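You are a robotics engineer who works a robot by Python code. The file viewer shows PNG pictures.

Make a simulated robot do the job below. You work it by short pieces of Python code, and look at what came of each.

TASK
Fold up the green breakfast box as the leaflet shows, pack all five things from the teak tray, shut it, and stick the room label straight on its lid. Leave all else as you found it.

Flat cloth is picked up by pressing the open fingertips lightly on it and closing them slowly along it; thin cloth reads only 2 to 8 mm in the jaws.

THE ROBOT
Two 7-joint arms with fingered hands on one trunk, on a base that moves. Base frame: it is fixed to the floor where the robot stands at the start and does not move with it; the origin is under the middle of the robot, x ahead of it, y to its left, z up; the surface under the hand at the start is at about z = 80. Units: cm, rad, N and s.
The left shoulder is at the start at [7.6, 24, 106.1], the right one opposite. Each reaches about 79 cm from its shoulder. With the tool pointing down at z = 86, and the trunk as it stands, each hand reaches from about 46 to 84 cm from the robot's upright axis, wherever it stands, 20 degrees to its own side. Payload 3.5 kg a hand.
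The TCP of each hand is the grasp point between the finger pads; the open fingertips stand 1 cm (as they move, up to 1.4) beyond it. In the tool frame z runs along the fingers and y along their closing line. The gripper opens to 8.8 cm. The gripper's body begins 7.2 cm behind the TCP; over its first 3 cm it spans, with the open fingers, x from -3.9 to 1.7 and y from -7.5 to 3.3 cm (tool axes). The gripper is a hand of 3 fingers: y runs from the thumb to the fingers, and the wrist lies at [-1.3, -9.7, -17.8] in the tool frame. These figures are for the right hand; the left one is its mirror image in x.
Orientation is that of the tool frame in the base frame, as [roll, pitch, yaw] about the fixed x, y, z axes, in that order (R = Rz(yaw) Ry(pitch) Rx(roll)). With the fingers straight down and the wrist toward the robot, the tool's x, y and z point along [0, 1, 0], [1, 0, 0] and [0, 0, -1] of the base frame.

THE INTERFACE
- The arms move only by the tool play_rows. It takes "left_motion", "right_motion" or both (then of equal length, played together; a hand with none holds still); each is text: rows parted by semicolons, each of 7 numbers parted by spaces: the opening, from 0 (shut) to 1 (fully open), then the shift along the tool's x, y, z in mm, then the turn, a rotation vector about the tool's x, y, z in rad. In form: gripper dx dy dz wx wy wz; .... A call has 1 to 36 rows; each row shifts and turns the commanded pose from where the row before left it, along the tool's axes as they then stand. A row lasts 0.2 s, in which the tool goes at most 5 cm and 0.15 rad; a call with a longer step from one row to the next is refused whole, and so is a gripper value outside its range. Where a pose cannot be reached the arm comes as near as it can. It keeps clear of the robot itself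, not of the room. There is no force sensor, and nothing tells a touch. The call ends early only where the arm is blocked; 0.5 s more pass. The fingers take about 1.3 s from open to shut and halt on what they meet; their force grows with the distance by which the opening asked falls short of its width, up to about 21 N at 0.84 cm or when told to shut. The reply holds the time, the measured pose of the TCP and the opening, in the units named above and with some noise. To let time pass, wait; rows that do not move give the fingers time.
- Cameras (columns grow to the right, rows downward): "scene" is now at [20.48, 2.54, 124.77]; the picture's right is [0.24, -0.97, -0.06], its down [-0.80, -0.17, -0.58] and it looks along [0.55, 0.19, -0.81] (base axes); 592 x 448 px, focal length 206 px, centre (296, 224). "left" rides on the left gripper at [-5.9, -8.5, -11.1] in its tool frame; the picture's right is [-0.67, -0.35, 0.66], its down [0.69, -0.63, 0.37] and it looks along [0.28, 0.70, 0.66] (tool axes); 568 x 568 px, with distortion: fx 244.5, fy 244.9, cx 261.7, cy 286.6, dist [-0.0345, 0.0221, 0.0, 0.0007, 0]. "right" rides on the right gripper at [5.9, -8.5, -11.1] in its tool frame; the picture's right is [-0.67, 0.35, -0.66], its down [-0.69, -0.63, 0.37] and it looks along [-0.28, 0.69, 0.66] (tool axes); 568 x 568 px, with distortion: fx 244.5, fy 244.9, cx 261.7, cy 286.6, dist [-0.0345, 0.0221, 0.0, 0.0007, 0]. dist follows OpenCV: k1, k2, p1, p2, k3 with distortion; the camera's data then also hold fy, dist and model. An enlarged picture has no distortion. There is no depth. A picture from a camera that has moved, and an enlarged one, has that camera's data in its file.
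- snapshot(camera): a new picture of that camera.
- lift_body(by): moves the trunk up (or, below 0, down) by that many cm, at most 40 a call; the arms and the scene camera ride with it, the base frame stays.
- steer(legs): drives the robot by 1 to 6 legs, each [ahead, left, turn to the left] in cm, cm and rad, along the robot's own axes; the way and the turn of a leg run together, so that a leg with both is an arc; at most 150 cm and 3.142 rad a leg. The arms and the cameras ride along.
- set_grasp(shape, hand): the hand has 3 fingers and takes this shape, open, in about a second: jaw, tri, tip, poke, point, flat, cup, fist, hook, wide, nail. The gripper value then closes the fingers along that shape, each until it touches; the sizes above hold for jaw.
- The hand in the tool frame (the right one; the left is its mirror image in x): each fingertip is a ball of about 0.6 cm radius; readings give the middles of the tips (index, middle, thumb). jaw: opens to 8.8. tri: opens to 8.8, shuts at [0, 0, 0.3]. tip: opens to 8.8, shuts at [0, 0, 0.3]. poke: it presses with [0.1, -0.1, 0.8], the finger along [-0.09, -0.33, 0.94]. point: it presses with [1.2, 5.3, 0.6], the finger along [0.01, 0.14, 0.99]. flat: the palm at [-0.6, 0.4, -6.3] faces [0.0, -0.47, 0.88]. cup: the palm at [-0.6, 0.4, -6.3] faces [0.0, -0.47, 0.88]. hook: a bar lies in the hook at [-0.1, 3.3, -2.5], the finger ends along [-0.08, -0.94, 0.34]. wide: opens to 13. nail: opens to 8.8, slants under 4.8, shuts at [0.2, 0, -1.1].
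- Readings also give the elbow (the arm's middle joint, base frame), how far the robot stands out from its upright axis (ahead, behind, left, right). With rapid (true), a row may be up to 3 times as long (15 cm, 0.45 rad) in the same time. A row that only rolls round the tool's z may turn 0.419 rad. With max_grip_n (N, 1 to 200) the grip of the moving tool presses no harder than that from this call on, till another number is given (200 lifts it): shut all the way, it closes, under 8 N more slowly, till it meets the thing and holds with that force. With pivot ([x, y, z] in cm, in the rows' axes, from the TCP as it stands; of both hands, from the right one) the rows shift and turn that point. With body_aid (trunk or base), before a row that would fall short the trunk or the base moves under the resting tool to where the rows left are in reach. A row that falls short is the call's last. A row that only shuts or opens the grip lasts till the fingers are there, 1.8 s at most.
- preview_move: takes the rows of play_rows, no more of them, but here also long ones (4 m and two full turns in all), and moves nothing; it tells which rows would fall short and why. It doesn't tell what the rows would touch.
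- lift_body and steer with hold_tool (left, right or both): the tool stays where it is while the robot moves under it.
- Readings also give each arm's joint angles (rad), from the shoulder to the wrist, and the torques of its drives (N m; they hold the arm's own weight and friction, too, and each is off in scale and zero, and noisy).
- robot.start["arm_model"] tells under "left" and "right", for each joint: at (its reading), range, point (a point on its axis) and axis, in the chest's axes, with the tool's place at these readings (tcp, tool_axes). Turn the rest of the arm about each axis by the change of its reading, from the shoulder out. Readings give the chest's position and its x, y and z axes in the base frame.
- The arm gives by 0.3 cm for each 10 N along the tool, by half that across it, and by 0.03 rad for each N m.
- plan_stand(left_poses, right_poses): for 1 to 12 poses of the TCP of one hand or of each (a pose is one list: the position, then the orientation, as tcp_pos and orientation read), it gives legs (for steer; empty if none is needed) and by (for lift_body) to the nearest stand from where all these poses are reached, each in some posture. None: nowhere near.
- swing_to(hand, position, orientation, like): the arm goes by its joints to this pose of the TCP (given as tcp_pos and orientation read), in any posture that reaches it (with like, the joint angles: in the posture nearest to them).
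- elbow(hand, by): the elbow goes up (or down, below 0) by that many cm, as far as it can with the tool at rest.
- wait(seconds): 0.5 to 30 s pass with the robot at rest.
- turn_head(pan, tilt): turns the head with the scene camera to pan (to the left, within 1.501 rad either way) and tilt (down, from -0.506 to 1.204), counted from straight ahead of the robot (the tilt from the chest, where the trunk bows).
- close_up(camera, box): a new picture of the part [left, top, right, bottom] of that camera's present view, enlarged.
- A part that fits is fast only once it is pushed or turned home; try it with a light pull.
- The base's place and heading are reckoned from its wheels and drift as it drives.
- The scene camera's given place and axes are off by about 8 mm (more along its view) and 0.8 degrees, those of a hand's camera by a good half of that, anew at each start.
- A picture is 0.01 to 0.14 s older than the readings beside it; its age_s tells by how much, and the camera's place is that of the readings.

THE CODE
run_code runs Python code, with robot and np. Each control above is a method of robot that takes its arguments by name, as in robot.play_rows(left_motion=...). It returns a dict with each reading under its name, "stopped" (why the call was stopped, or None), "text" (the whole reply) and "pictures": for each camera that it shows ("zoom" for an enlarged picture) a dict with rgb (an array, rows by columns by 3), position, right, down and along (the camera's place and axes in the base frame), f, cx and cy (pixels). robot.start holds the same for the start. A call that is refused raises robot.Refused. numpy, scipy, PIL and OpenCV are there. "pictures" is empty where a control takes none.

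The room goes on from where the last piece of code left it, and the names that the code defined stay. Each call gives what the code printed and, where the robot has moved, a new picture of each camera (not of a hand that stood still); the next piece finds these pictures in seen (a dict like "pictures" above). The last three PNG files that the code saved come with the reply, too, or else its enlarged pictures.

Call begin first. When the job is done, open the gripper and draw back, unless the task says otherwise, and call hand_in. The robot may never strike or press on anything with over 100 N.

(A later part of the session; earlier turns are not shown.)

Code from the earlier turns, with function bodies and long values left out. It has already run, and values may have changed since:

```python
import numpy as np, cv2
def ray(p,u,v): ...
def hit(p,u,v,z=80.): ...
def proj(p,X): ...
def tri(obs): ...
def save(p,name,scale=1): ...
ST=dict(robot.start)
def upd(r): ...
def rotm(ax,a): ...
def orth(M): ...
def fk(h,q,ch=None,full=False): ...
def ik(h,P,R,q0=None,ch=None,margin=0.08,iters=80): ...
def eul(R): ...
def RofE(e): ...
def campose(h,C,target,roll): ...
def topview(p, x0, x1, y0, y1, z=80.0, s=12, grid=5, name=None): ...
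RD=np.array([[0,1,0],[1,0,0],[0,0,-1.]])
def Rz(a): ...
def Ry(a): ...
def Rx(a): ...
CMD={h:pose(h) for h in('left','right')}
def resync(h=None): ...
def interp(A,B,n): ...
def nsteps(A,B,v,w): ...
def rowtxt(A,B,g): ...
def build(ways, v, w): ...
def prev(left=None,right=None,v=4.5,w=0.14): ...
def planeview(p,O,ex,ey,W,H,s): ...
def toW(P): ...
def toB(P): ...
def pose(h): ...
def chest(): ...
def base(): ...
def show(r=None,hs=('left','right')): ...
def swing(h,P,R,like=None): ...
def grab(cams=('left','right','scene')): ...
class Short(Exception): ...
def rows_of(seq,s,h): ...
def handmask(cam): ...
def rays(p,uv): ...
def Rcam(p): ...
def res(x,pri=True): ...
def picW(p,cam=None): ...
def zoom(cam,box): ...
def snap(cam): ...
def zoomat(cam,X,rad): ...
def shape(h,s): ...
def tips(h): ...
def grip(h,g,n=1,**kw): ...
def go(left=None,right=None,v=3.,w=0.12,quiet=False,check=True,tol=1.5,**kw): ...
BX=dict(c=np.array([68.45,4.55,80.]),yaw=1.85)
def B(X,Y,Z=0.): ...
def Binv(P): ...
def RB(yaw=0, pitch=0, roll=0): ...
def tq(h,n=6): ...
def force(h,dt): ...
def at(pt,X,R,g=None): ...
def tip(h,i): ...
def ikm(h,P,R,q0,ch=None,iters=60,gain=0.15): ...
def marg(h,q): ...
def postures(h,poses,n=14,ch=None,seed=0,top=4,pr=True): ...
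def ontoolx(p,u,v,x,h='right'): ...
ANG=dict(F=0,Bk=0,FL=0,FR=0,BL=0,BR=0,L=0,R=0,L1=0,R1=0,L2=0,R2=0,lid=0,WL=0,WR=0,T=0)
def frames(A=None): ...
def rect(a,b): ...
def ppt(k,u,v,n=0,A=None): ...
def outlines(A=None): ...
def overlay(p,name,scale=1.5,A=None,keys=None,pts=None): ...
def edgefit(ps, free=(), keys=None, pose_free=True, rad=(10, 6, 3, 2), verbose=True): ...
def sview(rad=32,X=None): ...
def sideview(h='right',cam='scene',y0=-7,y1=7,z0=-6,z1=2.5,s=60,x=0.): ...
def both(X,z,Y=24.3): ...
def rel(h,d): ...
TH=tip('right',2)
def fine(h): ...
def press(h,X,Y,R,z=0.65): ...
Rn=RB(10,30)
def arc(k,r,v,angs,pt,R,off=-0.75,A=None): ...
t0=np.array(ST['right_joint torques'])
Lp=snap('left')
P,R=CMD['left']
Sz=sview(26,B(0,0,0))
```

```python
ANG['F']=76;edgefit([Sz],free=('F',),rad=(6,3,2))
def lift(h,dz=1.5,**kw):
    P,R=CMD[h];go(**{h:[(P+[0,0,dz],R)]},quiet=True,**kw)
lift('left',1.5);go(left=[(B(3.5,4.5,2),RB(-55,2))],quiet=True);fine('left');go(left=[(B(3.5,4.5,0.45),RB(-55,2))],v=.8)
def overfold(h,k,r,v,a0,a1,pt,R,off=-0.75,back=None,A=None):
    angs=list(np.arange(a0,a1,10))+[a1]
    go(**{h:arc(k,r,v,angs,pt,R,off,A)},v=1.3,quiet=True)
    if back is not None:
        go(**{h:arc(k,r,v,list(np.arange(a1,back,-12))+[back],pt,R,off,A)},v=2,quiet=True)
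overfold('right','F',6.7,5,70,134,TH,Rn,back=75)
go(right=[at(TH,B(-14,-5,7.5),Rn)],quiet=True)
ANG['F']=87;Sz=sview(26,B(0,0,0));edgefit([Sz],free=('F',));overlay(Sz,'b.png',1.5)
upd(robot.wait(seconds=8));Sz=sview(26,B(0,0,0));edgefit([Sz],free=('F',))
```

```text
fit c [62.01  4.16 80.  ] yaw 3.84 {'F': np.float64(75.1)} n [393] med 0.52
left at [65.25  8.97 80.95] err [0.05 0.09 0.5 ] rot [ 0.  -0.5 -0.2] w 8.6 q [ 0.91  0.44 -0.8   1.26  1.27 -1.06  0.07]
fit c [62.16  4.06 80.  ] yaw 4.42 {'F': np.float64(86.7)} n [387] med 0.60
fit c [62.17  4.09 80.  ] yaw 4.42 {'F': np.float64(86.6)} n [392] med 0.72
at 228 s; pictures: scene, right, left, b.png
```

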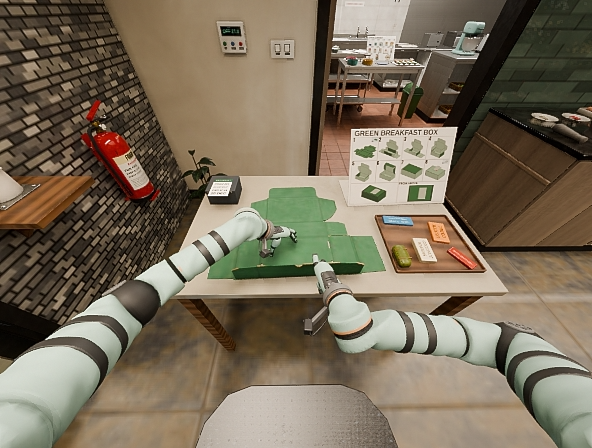

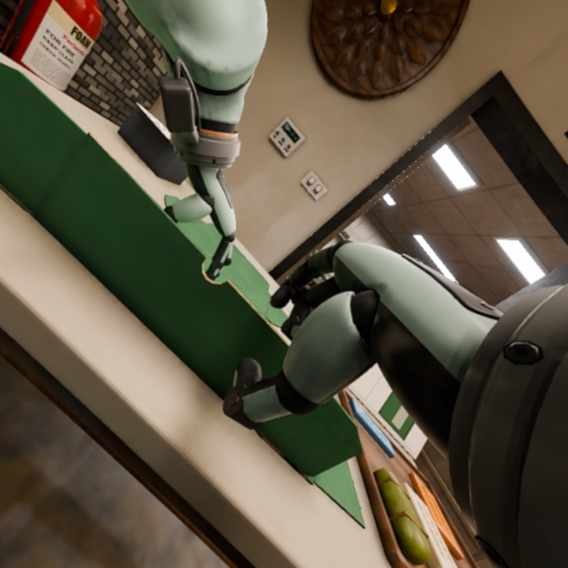

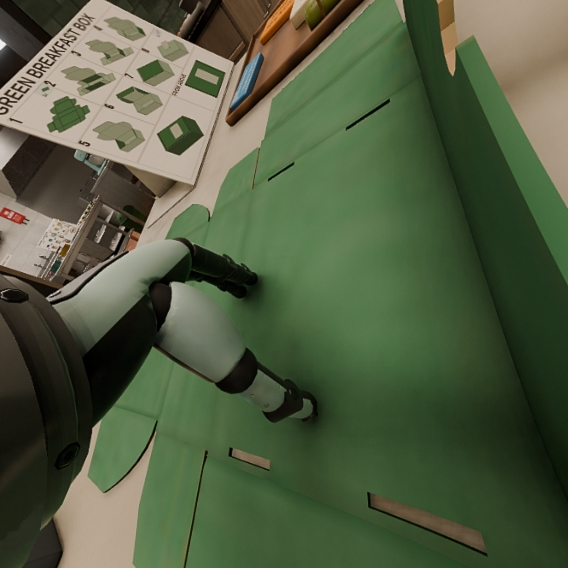

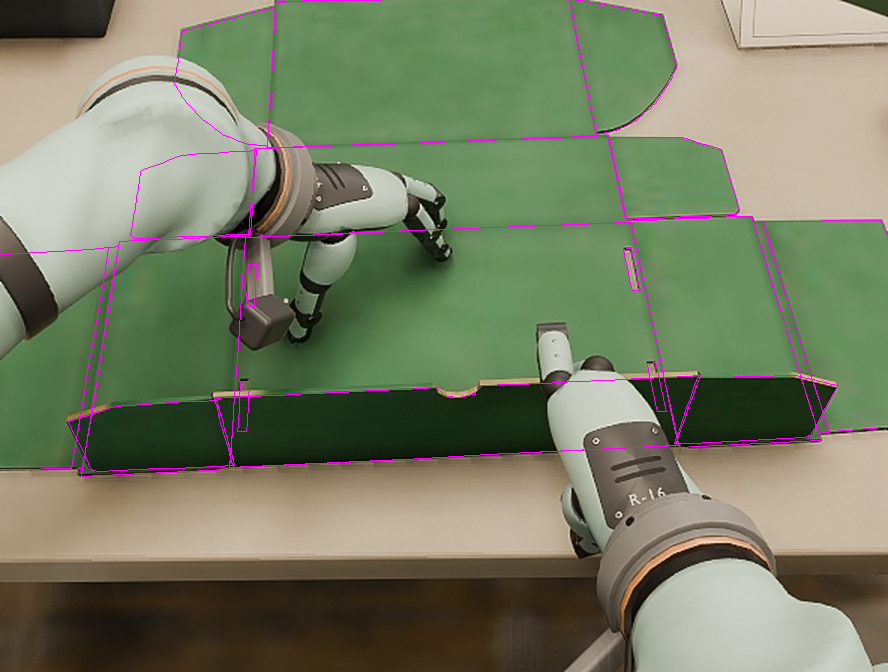

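```python
go(right=[at(TH,B(-15,-12,14),Rn),(B(-8,-24,22),RB(10,10))],quiet=True)
lift('left',12)
T=np.array([52,12,112.]);Sc=snap('scene');xa=-(Sc['position']-T);xa/=np.linalg.norm(xa)
ya=np.array([0,-1,0.]);ya-=xa*(ya@xa);ya/=np.linalg.norm(ya);Rv=np.array([xa,ya,np.cross(xa,ya)]).T
Rv=Rv@Rx(-15);print(Rv)
print(prev(left=[(T,Rv)]))
go(left=[(T,Rv)])
ims=[]
for s in('flat','point','poke','hook'):
    shape('left',s);upd(robot.wait(seconds=1));print(ST['left_fingertips'])
    ims.append(sideview('left',y0=-13,y1=11,z0=-19,z1=2,s=25))
save(np.vstack([np.hstack(ims[:2]),np.hstack(ims[2:])]),'a.png')
```

```text
[[ 0.73  0.31 -0.61]
 [ 0.2  -0.95 -0.25]
 [-0.65  0.07 -0.75]]
every row is in reach
left fingertips at the last pose, as now bent (base frame): [[85.1, 32.6, 112.4], [84.1, 32.4, 111.4], [87.7, 23.1, 111.5]]
left at [ 51.79  12.13 111.9 ] err [-0.21  0.13 -0.1 ] rot [-0.1 -0.2 -0.3] w 8.03 q [ 1.23  0.81 -0.64  1.53  2.73 -1.79  0.47]
left flat [[-0.9, 7.85, -1.71], [0.92, 8.49, -1.27], [-4.06, 4.34, -3.73]] 0.0
[[-1.05, 7.82, -1.68], [0.94, 8.86, -1.6], [-3.35, 4.7, -3.93]]
left point [[-1.11, 5.35, 0.14], [0.74, -0.7, -4.23], [-1.52, 2.9, -2.34]] 0.0
[[-1.13, 4.87, 0.27], [0.83, -0.63, -4.8], [-1.47, 2.53, -2.18]]
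left poke [[-0.12, 0.23, 0.32], [0.66, -0.34, -3.69], [-1.08, 0.15, -3.13]] 0.0
[[-0.23, 0.06, 0.28], [0.9, -0.29, -4.03], [-0.54, -0.21, -3.44]]
left hook [[-0.69, 3.07, -1.2], [0.94, 3.26, -0.66], [-4.06, 4.2, -3.6]] 4.01
[[-0.64, 2.79, -1.36], [0.89, 3.11, -0.93], [-4.03, 4.15, -3.47]]
at 247 s; pictures: scene, right, left, a.png
```

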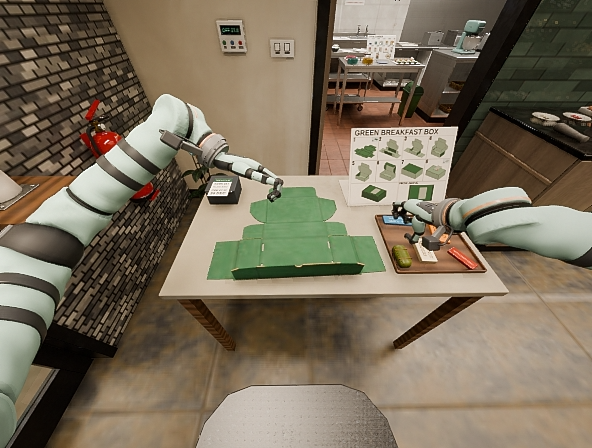

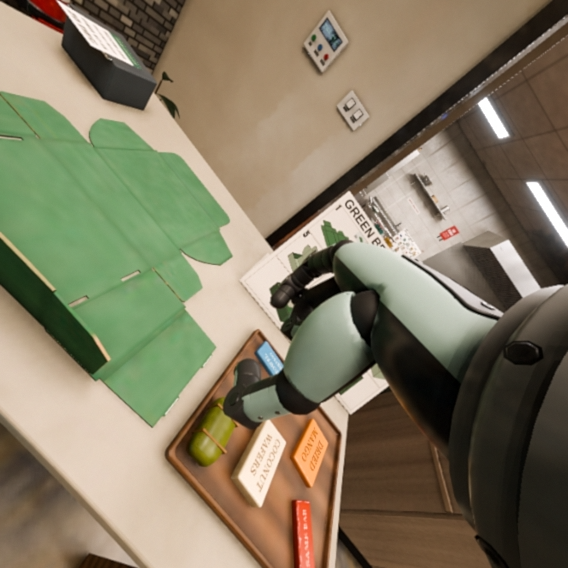

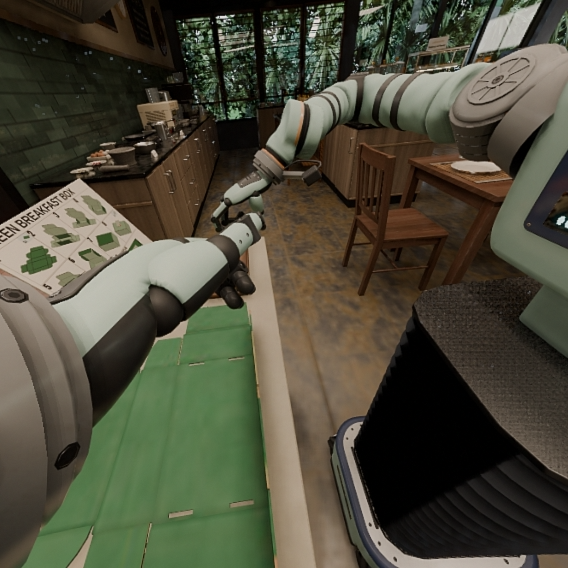

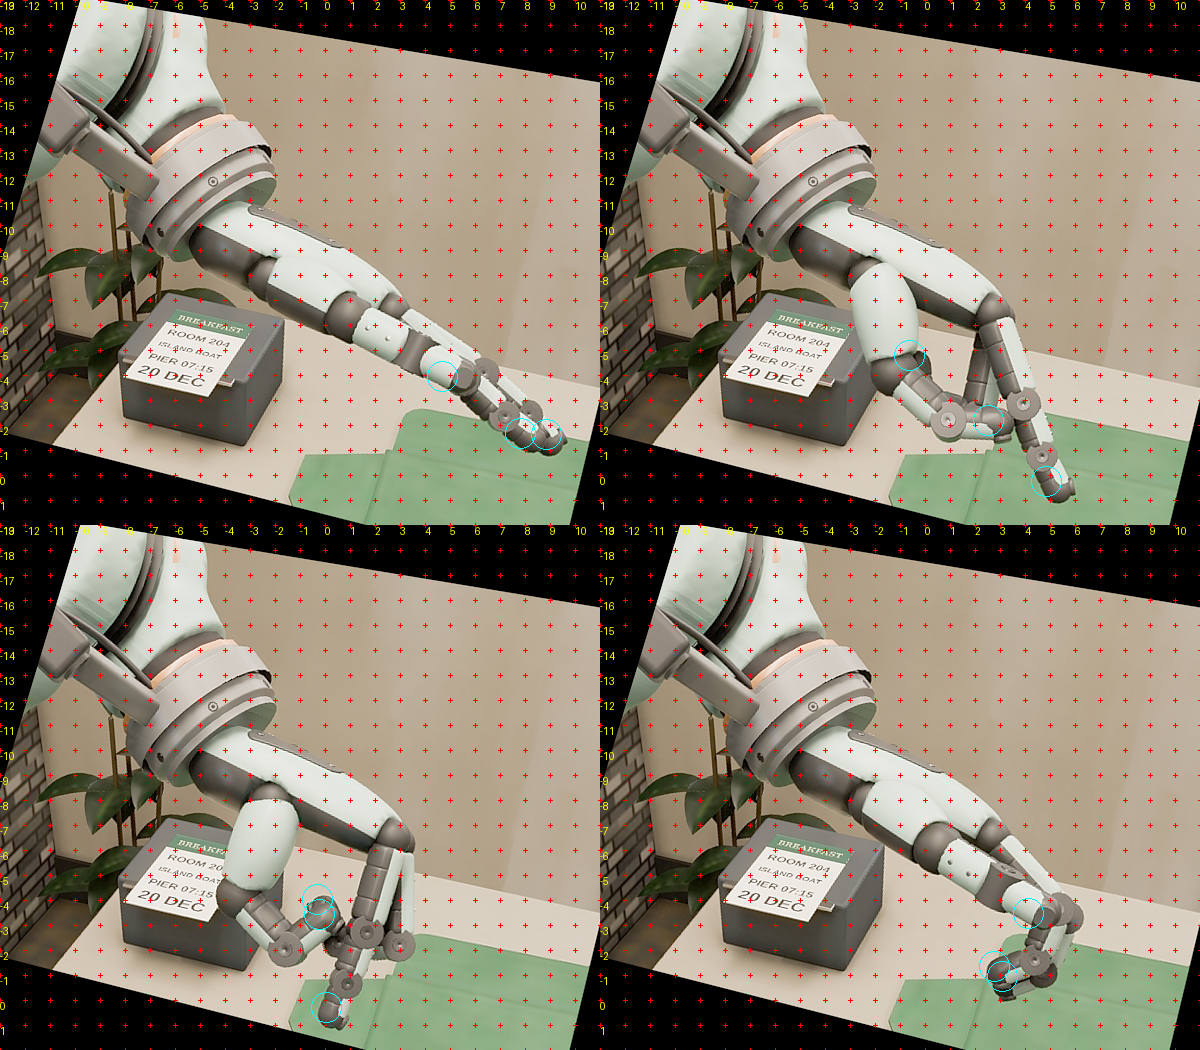

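```python
shape('left','flat');upd(robot.wait(seconds=1));FT=np.array([0.,8.3,-1.6])
def chestfor(bx,by,hd,lf):
    Ls=[-15,0,10,12,22];dx=np.interp(lf,Ls,[10,4.53,.55,-.07,-2.3]);z=np.interp(lf,Ls,[91,106.67,118,119.5,130.2]);bw=np.interp(lf,Ls,[.45,.247,.11,.093,.02])
    return np.array([bx,by,0])+Rz(hd)@np.array([dx,0,z]),Rz(hd)@rotm([0,1,0],bw)
def bkpt(th,d,Y,off):
    return ppt('Bk',d,Y,off,{'Bk':th})
def lpath():
    return [at(FT,B(24,22,1.2),RB(-70,20)),at(FT,B(24,13,1.2),RB(-70,20))]+[at(FT,bkpt(th,d,12.5,-1.5),RB(yw,p)) for th,d,yw,p in((30,16,-75,20),(60,16,-88,20),(90,15,-92,15),(115,14,-92,5),(135,14,-92,0))]
def rpath():
    return [(B(-8,6,8),RB(0,0)),(B(-8,6,15),RB(0,0)),(B(-1,-5,1),RB(20,0,0)),(B(0,-24.5,1),RB(0,0,20))]
for st in[(8.5,3.8,2,10),(16,4,0,0),(14,18,-20,0),(14,22,-25,0),(14,18,-20,-6),(12,24,-30,3)]:
    print(st);ch=chestfor(*st)
    postures('left',lpath(),n=8,ch=ch,top=2);postures('right',rpath(),n=8,ch=ch,top=2)
```

```text
left flat [[-0.82, 7.76, -1.76], [0.91, 8.49, -1.19], [-3.52, 4.58, -3.8]] 8.1
(8.5, 3.8, 2, 10)
left none
right k0 margin 0.66 err 0.00 min|q6| 0.69 [ 1.12  0.34 -1.17  1.77  1.07 -1.99  2.09] -> [ 0.71  1.05 -0.9   1.56  1.2  -0.69  0.94] elb [ 41.68 -21.1  103.53]
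right k3 margin 0.36 err 0.03 min|q6| 0.78 [ 0.73  0.05 -0.76  1.76  0.7  -2.14  1.65] -> [ 0.64  0.99 -0.77  1.55  1.2  -0.78  0.89] elb [ 32.94 -16.23  93.98]
(16, 4, 0, 0)
left k1 margin 0.45 err 0.00 min|q6| 0.96 [ 1.27  0.99 -1.27  0.74 -0.74  1.23  1.14] -> [ 1.48  1.55 -1.27  2.06 -1.27  1.08  1.97] elb [49.35 45.72 99.74]
left k4 margin 0.45 err 0.00 min|q6| 1.06 [ 1.11  0.9  -0.73  0.73 -1.3   1.36  1.25] -> [ 1.4   1.54 -1.16  2.06 -1.31  1.12  1.98] elb [48.41 45.14 96.13]
right k0 margin 0.23 err 0.00 min|q6| 0.85 [ 2.19  0.46 -1.66  2.18  1.67 -1.71  2.73] -> [ 0.74  1.49 -0.75  2.2   1.18 -0.85  1.38] elb [ 54.54 -15.93 118.9 ]
right k2 margin 0.05 err 0.03 min|q6| 0.70 [ 2.4   0.42 -1.82  2.18 -2.34  1.44 -1.25] -> [ 1.04  1.58 -1.13  2.21 -2.43  0.7  -2.01] elb [ 51.7  -13.52 123.94]
(14, 18, -20, 0)
left k0 margin 0.24 err 0.00 min|q6| 1.37 [ 0.54  0.69  0.31  1.34  1.85 -1.55 -0.58] -> [ 0.61  1.38 -0.2   2.27  2.09 -1.37  0.11] elb [48.09 50.44 84.94]
left k4 margin 0.21 err 0.00 min|q6| 0.65 [ 0.53  1.14 -0.29  1.34 -1.38  0.98  1.78] -> [ 1.29  1.74 -1.1   2.3  -1.45  0.86  2.51] elb [49.25 57.88 93.84]
right k0 margin 0.33 err 0.00 min|q6| 0.97 [ 1.82  0.59 -1.4   2.19  1.46 -1.75  2.18] -> [ 1.1   1.07 -0.85  1.57  1.73 -0.99  0.56] elb [ 42.95 -21.01 109.6 ]
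right k2 margin -0.98 err 1.01 min|q6| 0.43 [ 2.27  0.57 -1.81  2.19 -2.46  1.24 -1.57] -> [ 1.43  1.19 -1.39  1.59 -1.57  0.65 -2.97] elb [ 41.47 -16.38 121.62]
(14, 22, -25, 0)
left k0 margin 0.19 err 0.01 min|q6| 1.33 [ 0.43  0.71  0.33  1.46  1.82 -1.46 -0.52] -> [ 0.58  1.41 -0.18  2.31  2.02 -1.33  0.22] elb [48.55 53.56 84.44]
left k3 margin 0.17 err 0.00 min|q6| 2.22 [ 1.57  0.22  2.11  1.48  0.42 -2.42 -1.23] -> [ 2.4  -0.23  2.35  2.34 -0.54 -2.22 -1.85] elb [59.82 26.84 98.64]
right k0 margin 0.34 err 0.00 min|q6| 1.05 [ 1.74  0.62 -1.34  2.17  1.42 -1.7   1.99] -> [ 1.11  0.88 -0.71  1.36  1.79 -1.17  0.4 ] elb [ 38.68 -20.69 107.77]
right k6 margin 0.07 err 0.01 min|q6| 1.05 [ 0.78 -0.26 -0.5   2.13  1.1  -2.79  1.42] -> [ 1.11  0.88 -0.71  1.36  1.79 -1.17  0.4 ] elb [29.93  0.87 81.7 ]
(14, 18, -20, -6)
left k0 margin 0.19 err 0.02 min|q6| 1.43 [ 0.54  0.86  0.32  1.54  1.97 -1.54 -0.38] -> [ 0.69  1.53 -0.    2.31  2.31 -1.43  0.2 ] elb [49.55 53.71 80.93]
left k3 margin 0.16 err 0.00 min|q6| 2.30 [ 1.95  0.37  2.27  1.56 -0.03 -2.36 -1.45] -> [ 2.63 -0.18  2.23  2.35 -0.75 -2.3  -1.81] elb [ 62.75  26.19 101.62]
right k0 margin 0.26 err 0.02 min|q6| 1.04 [ 2.15  0.67 -1.39  2.24  1.68 -1.7   2.22] -> [ 1.27  1.24 -0.87  1.74  1.83 -1.04  0.7 ] elb [ 43.83 -20.83 110.92]
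right k2 margin 0.06 err 0.00 min|q6| 0.62 [ 2.4   0.68 -1.63  2.24 -2.31  1.39 -1.73] -> [ 1.63  1.35 -1.39  1.75 -1.58  0.74 -2.94] elb [ 41.61 -18.75 117.33]
(12, 24, -30, 3)
left k0 margin 0.27 err 0.01 min|q6| 1.32 [ 0.42  0.64  0.42  1.3   1.75 -1.46 -0.65] -> [ 0.42  1.33 -0.16  2.24  1.91 -1.32  0.17] elb [47.86 51.5  87.01]
left k3 margin 0.24 err 0.04 min|q6| 1.32 [ 0.94  0.19  1.38  1.33  1.2  -2.26 -0.73] -> [ 0.42  1.33 -0.16  2.24  1.91 -1.32  0.17] elb [51.8  33.91 88.49]
right k0 margin 0.50 err 0.03 min|q6| 1.08 [ 1.52  0.5  -1.25  1.97  1.28 -1.64  1.7 ] -> [ 1.18  0.5  -0.5   0.85  1.67 -1.3   0.09] elb [ 32.14 -18.64 104.94]
right k2 margin -15.34 err 15.37 min|q6| 0.32 [ 2.11  0.51 -1.85  1.97 -2.46  1.01 -1.74] -> [ 1.37  0.64 -1.09  0.79 -1.54  1.01 -2.97] elb [ 33.64 -14.24 121.43]
at 249 s; pictures: scene, left
```

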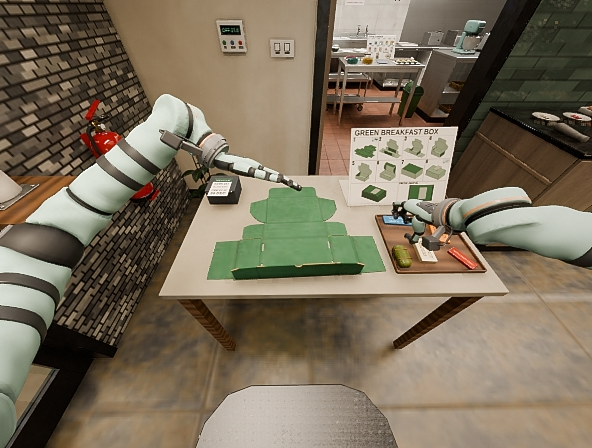

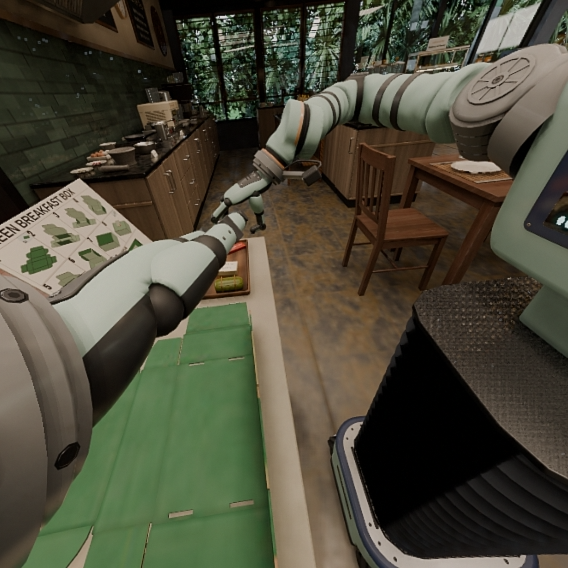

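```python
go(left=[((70,28,98),Rz(-10)@RD)])
A1=zoomat('scene',(92,36,85),10);A2=zoomat('left',(92,36,85),10)
save(A1,'a.png',1.5);save(A2,'b.png',1.5)
```

```text
left at [70.11 28.01 97.81] err [ 0.11  0.01 -0.19] rot [ 0.2 -0.1 -0.3] w 0.0 q [ 1.11  0.93 -0.78  1.51  1.39 -1.39  0.92]
at 252 s; pictures: scene, left, a.png, b.png
```

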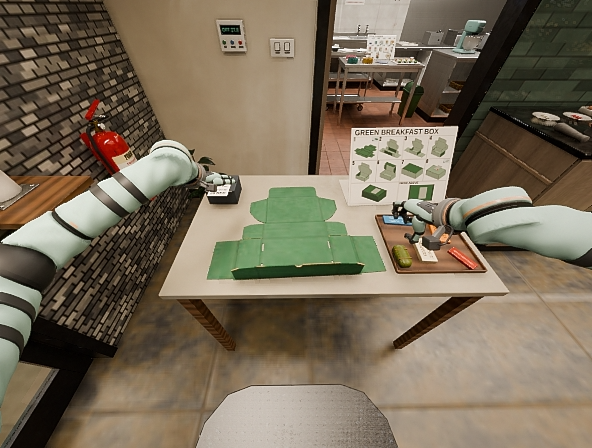

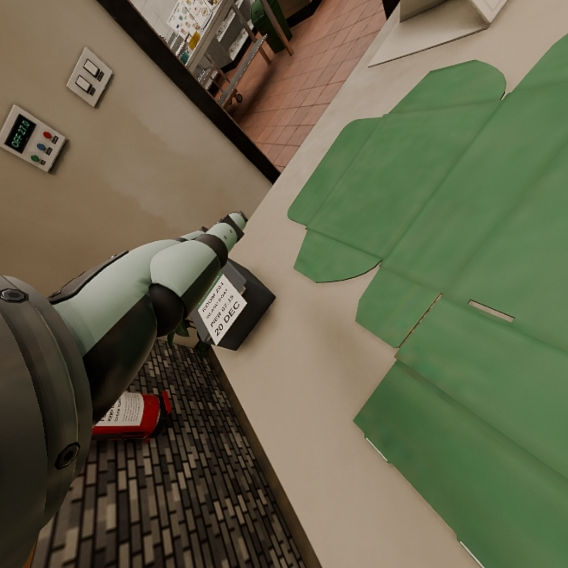

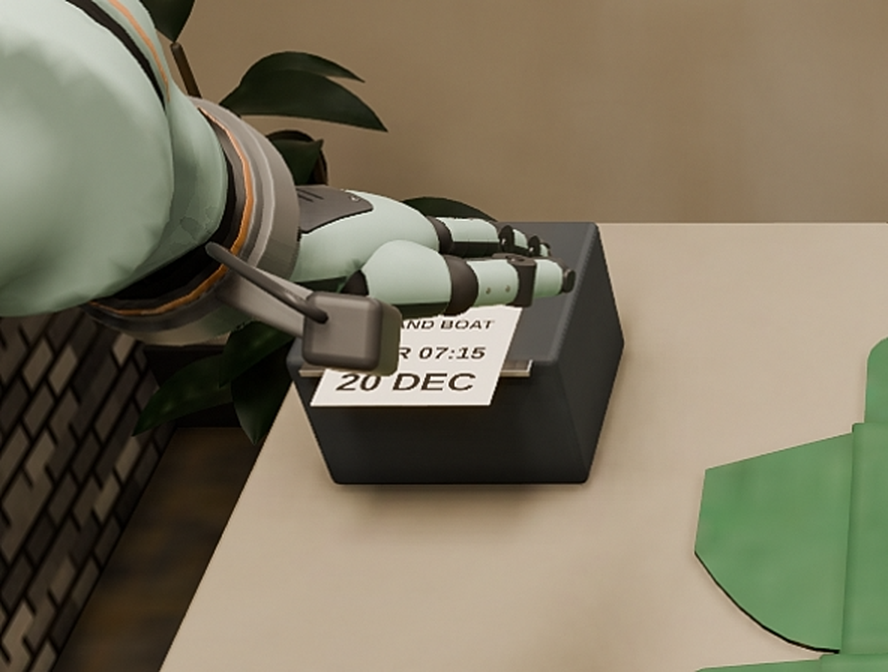

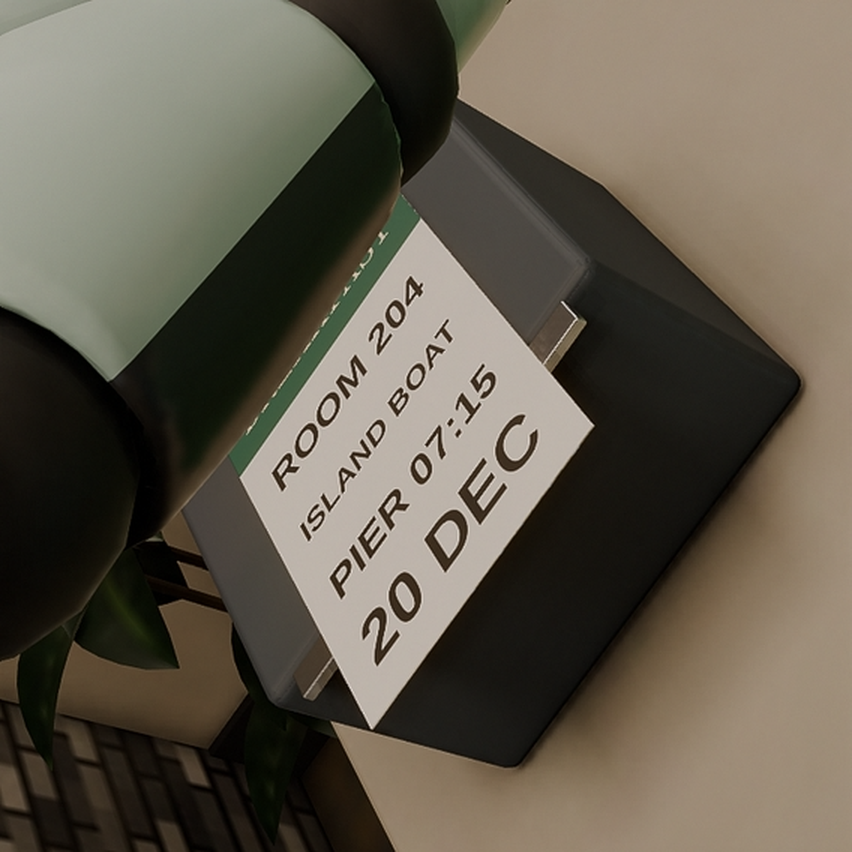

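```python
for n,a,b in(('lab R',(490,405),(594,426)),('lab L',(311,405),(373,729)),('blk R',(588,483),(801,385)),('blk L',(335,484),(518,767))):
    print(n,tri([(A1,a[0]/1.5,a[1]/1.5),(A2,b[0]/1.5,b[1]/1.5)]))
go(left=[((58,26,106),Rz(-20)@RD)],right=[((50,-18,106),Rz(15)@RD)])
def drive(x,y,hd):
    b=base();d=Rz(-np.degrees(b[2]))@np.array([x-b[0],y-b[1],0])
    legs=[[float(d[0]),float(d[1]),0]] if np.hypot(d[0],d[1])>0.3 else []
    if abs(np.radians(hd)-b[2])>0.01: legs.append([0,0,float(np.radians(hd)-b[2])])
    r=upd(robot.steer(legs=legs));resync();show(r,[])
drive(14,18,-19)
r=upd(robot.lift_body(by=-3));resync()
upd(robot.turn_head(pan=0.1,tilt=0.8))
Sz=sview(32,B(6,0,0));edgefit([Sz],free=('F',),rad=(24,16,10,6,3,2));overlay(Sz,'a.png',2);show()
```

```text
lab R (array([86.44, 32.47, 85.75]), [0.015156854368434898, 0.015156854368419312])
lab L (array([83.89, 39.07, 87.74]), [0.09378377020792485, 0.09378377020791476])
blk R (array([89.59, 30.28, 78.39]), [0.027245771122155482, 0.027245771122124535])
blk L (array([88.32, 41.93, 79.21]), [0.05632290592563033, 0.05632290592564221])
left at [ 57.82  26.19 106.06] err [-0.18  0.19  0.06] rot [-0.2  0.1 -0. ] w 0.0 q [ 1.08  1.23 -0.66  2.04  1.68 -1.55  1.09]
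right at [ 49.75 -18.04 105.88] err [-0.25 -0.04 -0.12] rot [ 0.1 -0.1 -0.2] w 4.16 q [ 1.15  1.59 -0.82  2.44  1.64 -1.41  1.45]
clock 256.3 base [14.07, 18.09, -0.329] chest [ 14.58  17.96 117.98] [ 0.1  -0.03  0.99]
fit c [62.32  4.59 80.  ] yaw 4.39 {'F': np.float64(86.4)} n [593] med 0.50
left [ 68.13  22.51 103.14] z [-0. -0. -1.] y [ 0.76 -0.65 -0.  ] w 0.0 q [ 1.2   1.34 -0.8   2.09  1.69 -1.43  1.1 ] elb [ 52.22  57.01 116.36]
right [ 45.19 -16.34 102.77] z [-0.    0.01 -1.  ] y [ 1.   -0.09 -0.  ] w 4.16 q [ 1.13  1.62 -0.76  2.48  1.66 -1.42  1.46] elb [ 14.26 -36.53 120.53]
clock 258.4 base [14.07, 18.09, -0.329] chest [ 15.52  17.63 115.09] [ 0.13 -0.04  0.99]
at 258 s; pictures: scene, right, left, a.png
```

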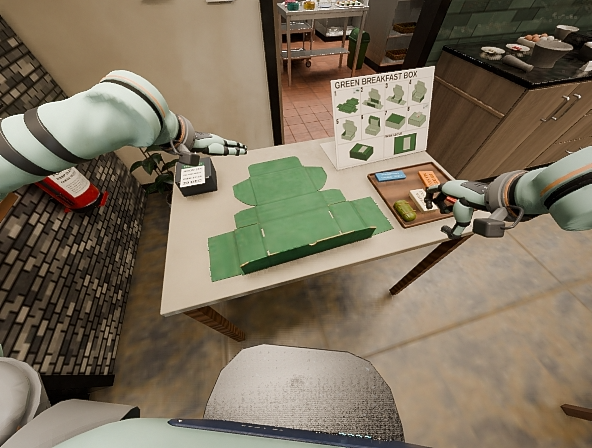

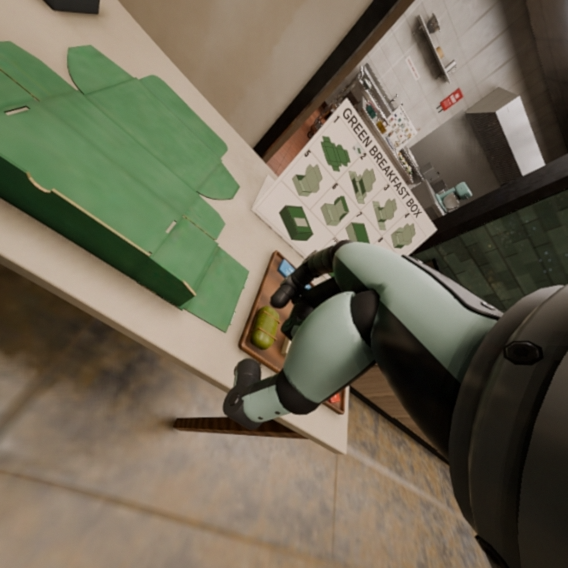

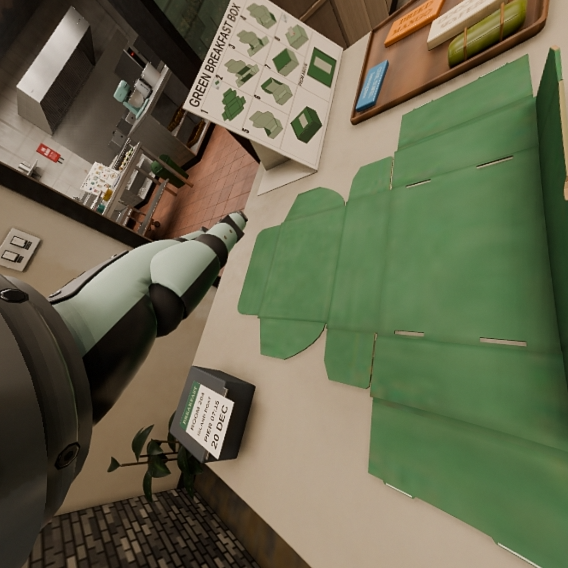

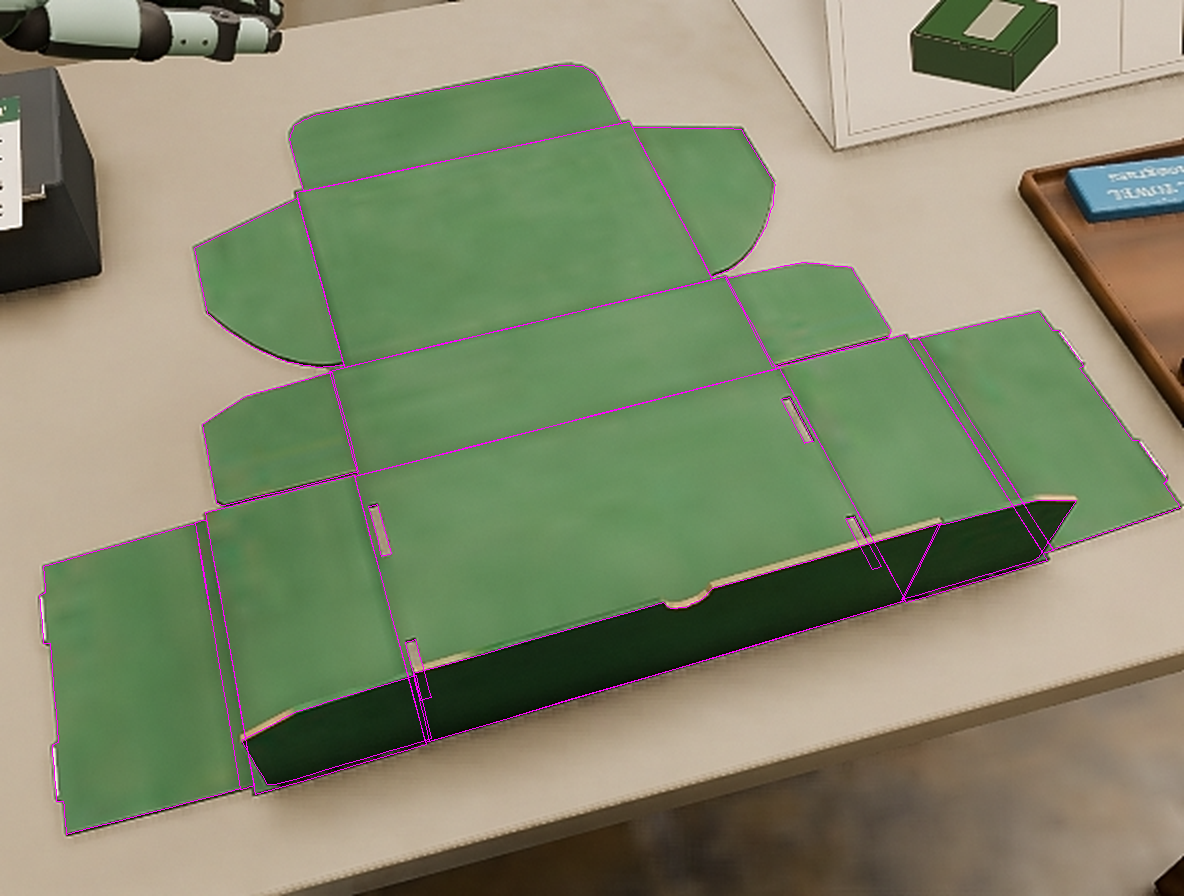

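```python
shape('right','jaw');grip('right',0.45,2)
go(left=[at(FT,B(19,26,12),RB(-70,20))])
Pg=ppt('F',5.3,-7,-0.1)
go(right=[(B(-8.4,0,16),RB(0)),(Pg+[0,0,6],RB(0,-3))]);fine('right')
go(right=[(Pg,RB(0,-3))],v=1.5)
grip('right',0,2,max_grip_n=12);print(ST['right_gripper_width'],Binv(tips('right')));show()
Sz=sview(30,B(6,0,0));overlay(Sz,'a.png',2)
```

```text
right jaw [[0.35, 4.74, 0.33], [-0.95, 4.68, 0.37], [0.1, -4.92, 0.19]] 8.2
left at [76.27 38.54 87.22] err [-0.01 -0.03 -0.44] rot [-0.1  0.3 -0.1] w 0.0 q [ 0.41  1.24 -0.35  1.44  2.39 -0.94 -0.88]
right at [53.5  11.09 91.43] err [ 0.07  0.17 -0.  ] rot [-0.1  0.1  0.1] w 3.95 q [ 1.4   0.48 -1.25  2.06  1.35 -1.89  2.01]
right at [53.44 10.88 85.32] err [ 0.01 -0.04 -0.11] rot [-0.1  0.1  0.2] w 3.95 q [ 1.27  0.45 -1.33  2.    1.15 -1.79  1.95]
0.0 [[-8.15  7.45  5.  ]
 [-8.08  6.08  5.03]
 [-9.28  6.9   5.07]]
left [76.29 38.59 87.19] z [ 0.14 -0.32 -0.94] y [ 0.39 -0.85  0.34] w 0.0 q [ 0.41  1.24 -0.35  1.45  2.39 -0.93 -0.88] elb [ 44.23  62.42 104.85]
right [53.45 10.86 85.35] z [-0.05 -0.01 -1.  ] y [ 1.    0.08 -0.05] w 0.0 q [ 1.27  0.45 -1.33  2.    1.14 -1.79  1.95] elb [ 38.49 -19.33 104.43]
clock 272.1 base [14.07, 18.09, -0.329] chest [ 15.67  17.87 115.04] [ 0.13 -0.04  0.99]
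at 272 s; pictures: scene, right, left, a.png
```

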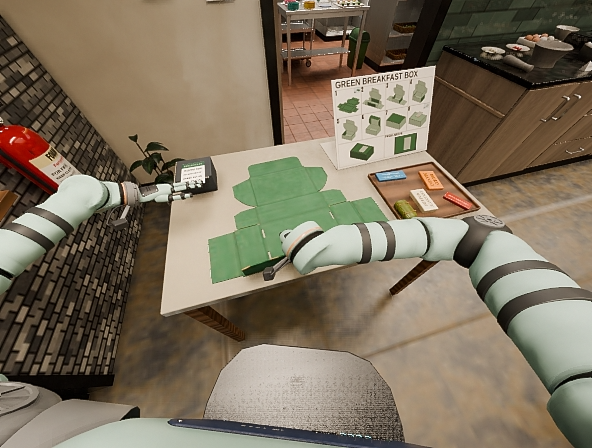

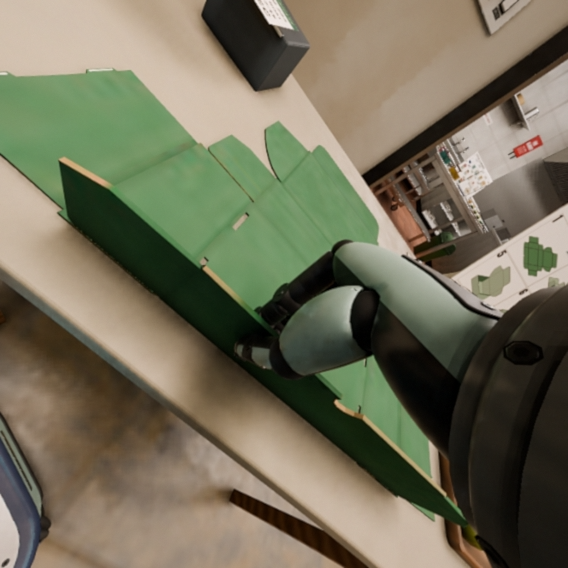

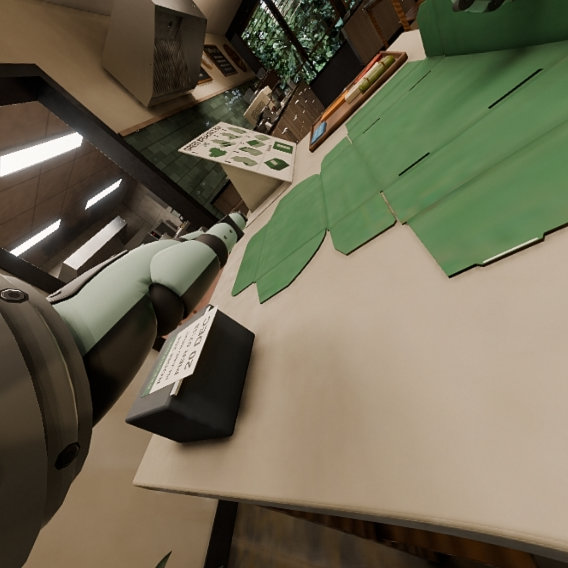

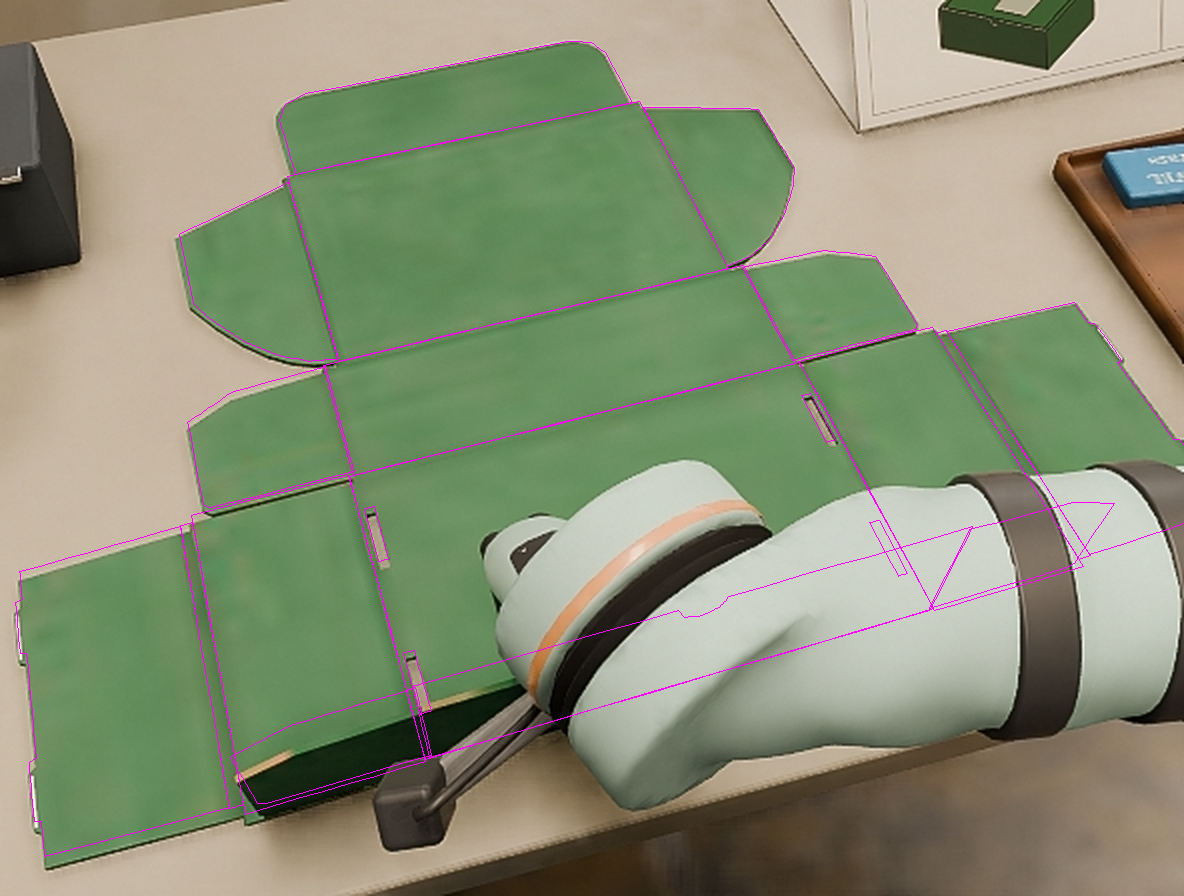

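```python
edgefit([Sz],free=('F',),rad=(8,6,3,2))
G0=CMD['right']
def rotabout(T,A,Bp,deg,shift=(0,0,0)):
    M=rotm(np.array(Bp)-np.array(A),np.radians(deg));return (A+M@(T[0]-A)+np.array(shift,float),M@T[1])
pa,pb=B(7.3,-28.3),B(38,-9)
sh=Rz(BX['yaw'])@np.array([-2,0,0.])
go(right=[rotabout(G0,pa,pb,a,sh*a/11) for a in(3,7,11)],v=1.2)
Sz=sview(32,B(6,0,0));save(Sz,'a.png',2);print(ST['right_fingertips'])
```

```text
fit c [62.04  4.58 80.  ] yaw 4.83 {'F': np.float64(-81.1)} n [375] med 0.53
right at [52.34  9.14 92.25] err [-0.14 -0.23 -0.35] rot [0.2 0.1 0.2] w 0.0 q [ 1.33  0.62 -1.16  2.11  1.44 -1.71  1.89]
[[0.61, 0.24, 0.3], [-0.86, 0.3, 0.31], [-0.04, -0.9, 0.21]]
at 274 s; pictures: scene, right, a.png
```

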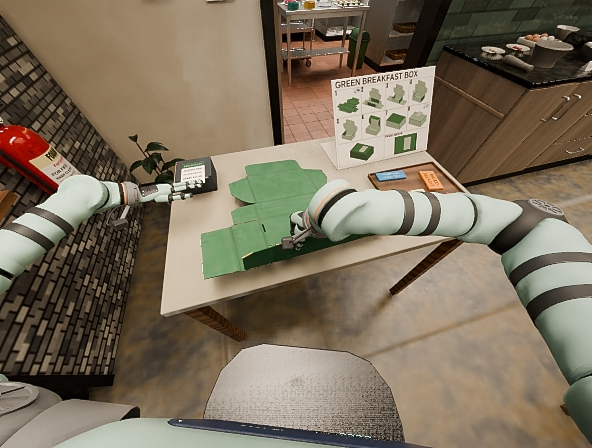

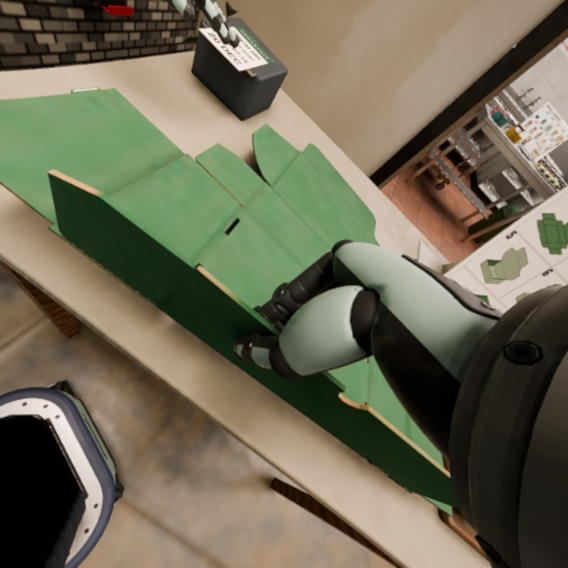

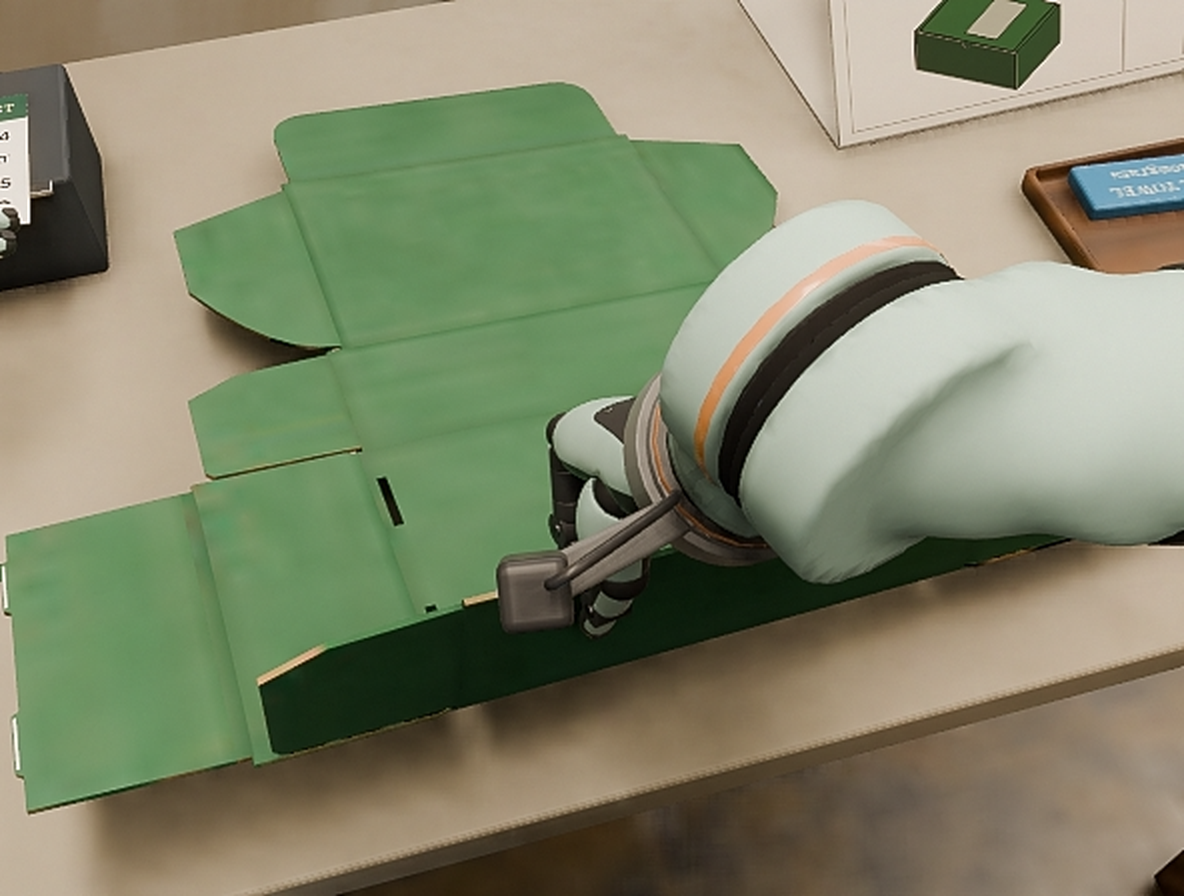

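```python
ANG['F']=86.5
Lz=zoomat('left',B(20,17,2),10);save(Lz,'a.png',1.5)
print(ST['left_fingertips'])
for uv in((174,233),(189,295)):
    print([proj(Lz,hit(Sz,uv[0]/2,uv[1]/2,z))[0]*1.5 for z in(80,82,84,86)])
```

```text
[[-0.9, 7.99, -2.08], [0.87, 8.82, -1.44], [-3.34, 4.68, -4.03]]
[array([202.06, 715.2 ]), array([203.41, 630.56]), array([204.92, 535.81]), array([206.62, 429.04])]
[array([348.01, 616.16]), array([352.29, 521.58]), array([357.09, 415.35]), array([362.52, 295.17])]
at 274 s; pictures: a.png
```

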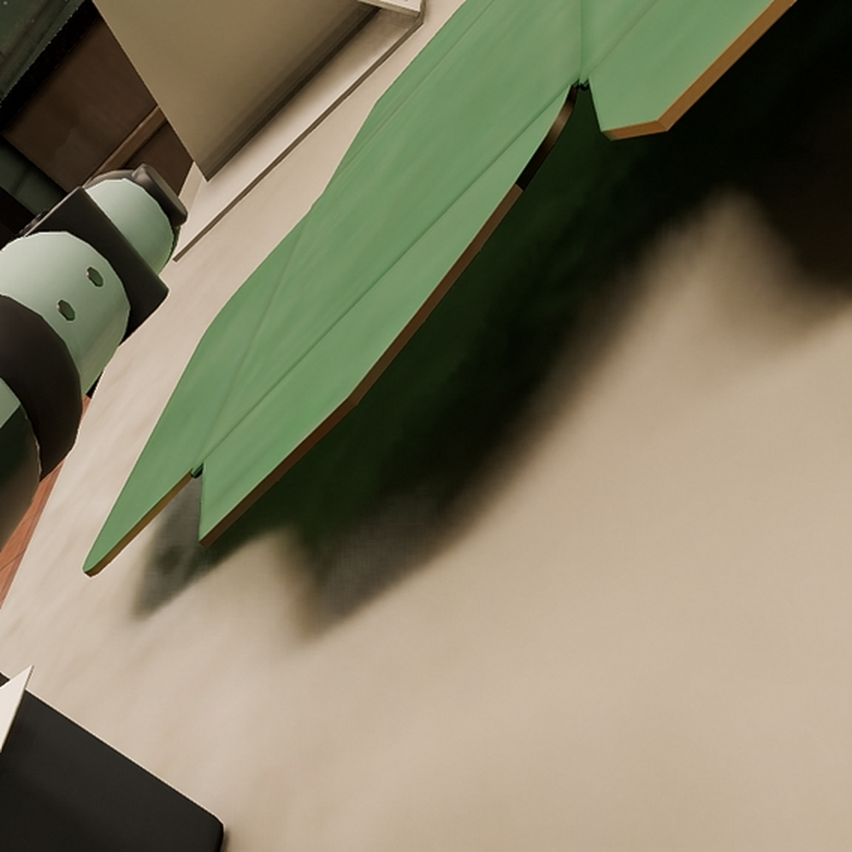

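```python
BX['c']+=sh
print(Binv(hit(Sz,87,116.5,84)),Binv(hit(Sz,94.5,147.5,84.3)))
def elb(h): return toW(ST[h+'_elbow'])
def armlow(h):
    pts=fk(h,ST[h+'_joint angles'],full=True)[2];return pts[[3,4,5,6]]
go(left=[at(FT,B(21,23,6),RB(-72,20)),at(FT,B(22.5,21,1.6),RB(-72,20))]);fine('left');print(armlow('left'))
go(left=[at(FT,B(22.5,20,1.0),RB(-74,20)),at(FT,B(23,13.5,1.0),RB(-76,20))],v=1.5);print(armlow('left'),Binv(tips('left')))
Sz=sview(32,B(6,0,0));save(Sz,'a.png',2)
```

```text
[27.34 18.69  4.  ] [21.84 18.52  4.3 ]
left at [77.92 33.9  77.28] err [ 0.03 -0.01  0.02] rot [-0.1  0.   0.1] w 0.0 q [ 0.52  0.94 -0.43  1.18  2.26 -0.94 -1.05]
[[46.33 56.24 98.45]
 [55.25 55.32 95.06]
 [72.85 48.21 90.88]
 [74.64 43.95 87.89]]
left at [79.54 26.66 76.49] err [ 0.05  0.   -0.17] rot [0.2 0.  0. ] w 0.0 q [ 0.69  0.81 -0.53  1.04  2.21 -0.95 -1.05]
[[49.58 51.17 97.8 ]
 [58.39 49.64 94.32]
 [75.55 41.48 90.22]
 [77.03 37.12 87.22]] [[22.06 13.71  1.15]
 [24.04 13.22  0.76]
 [18.78 16.78  1.86]]
at 278 s; pictures: scene, left, a.png
```

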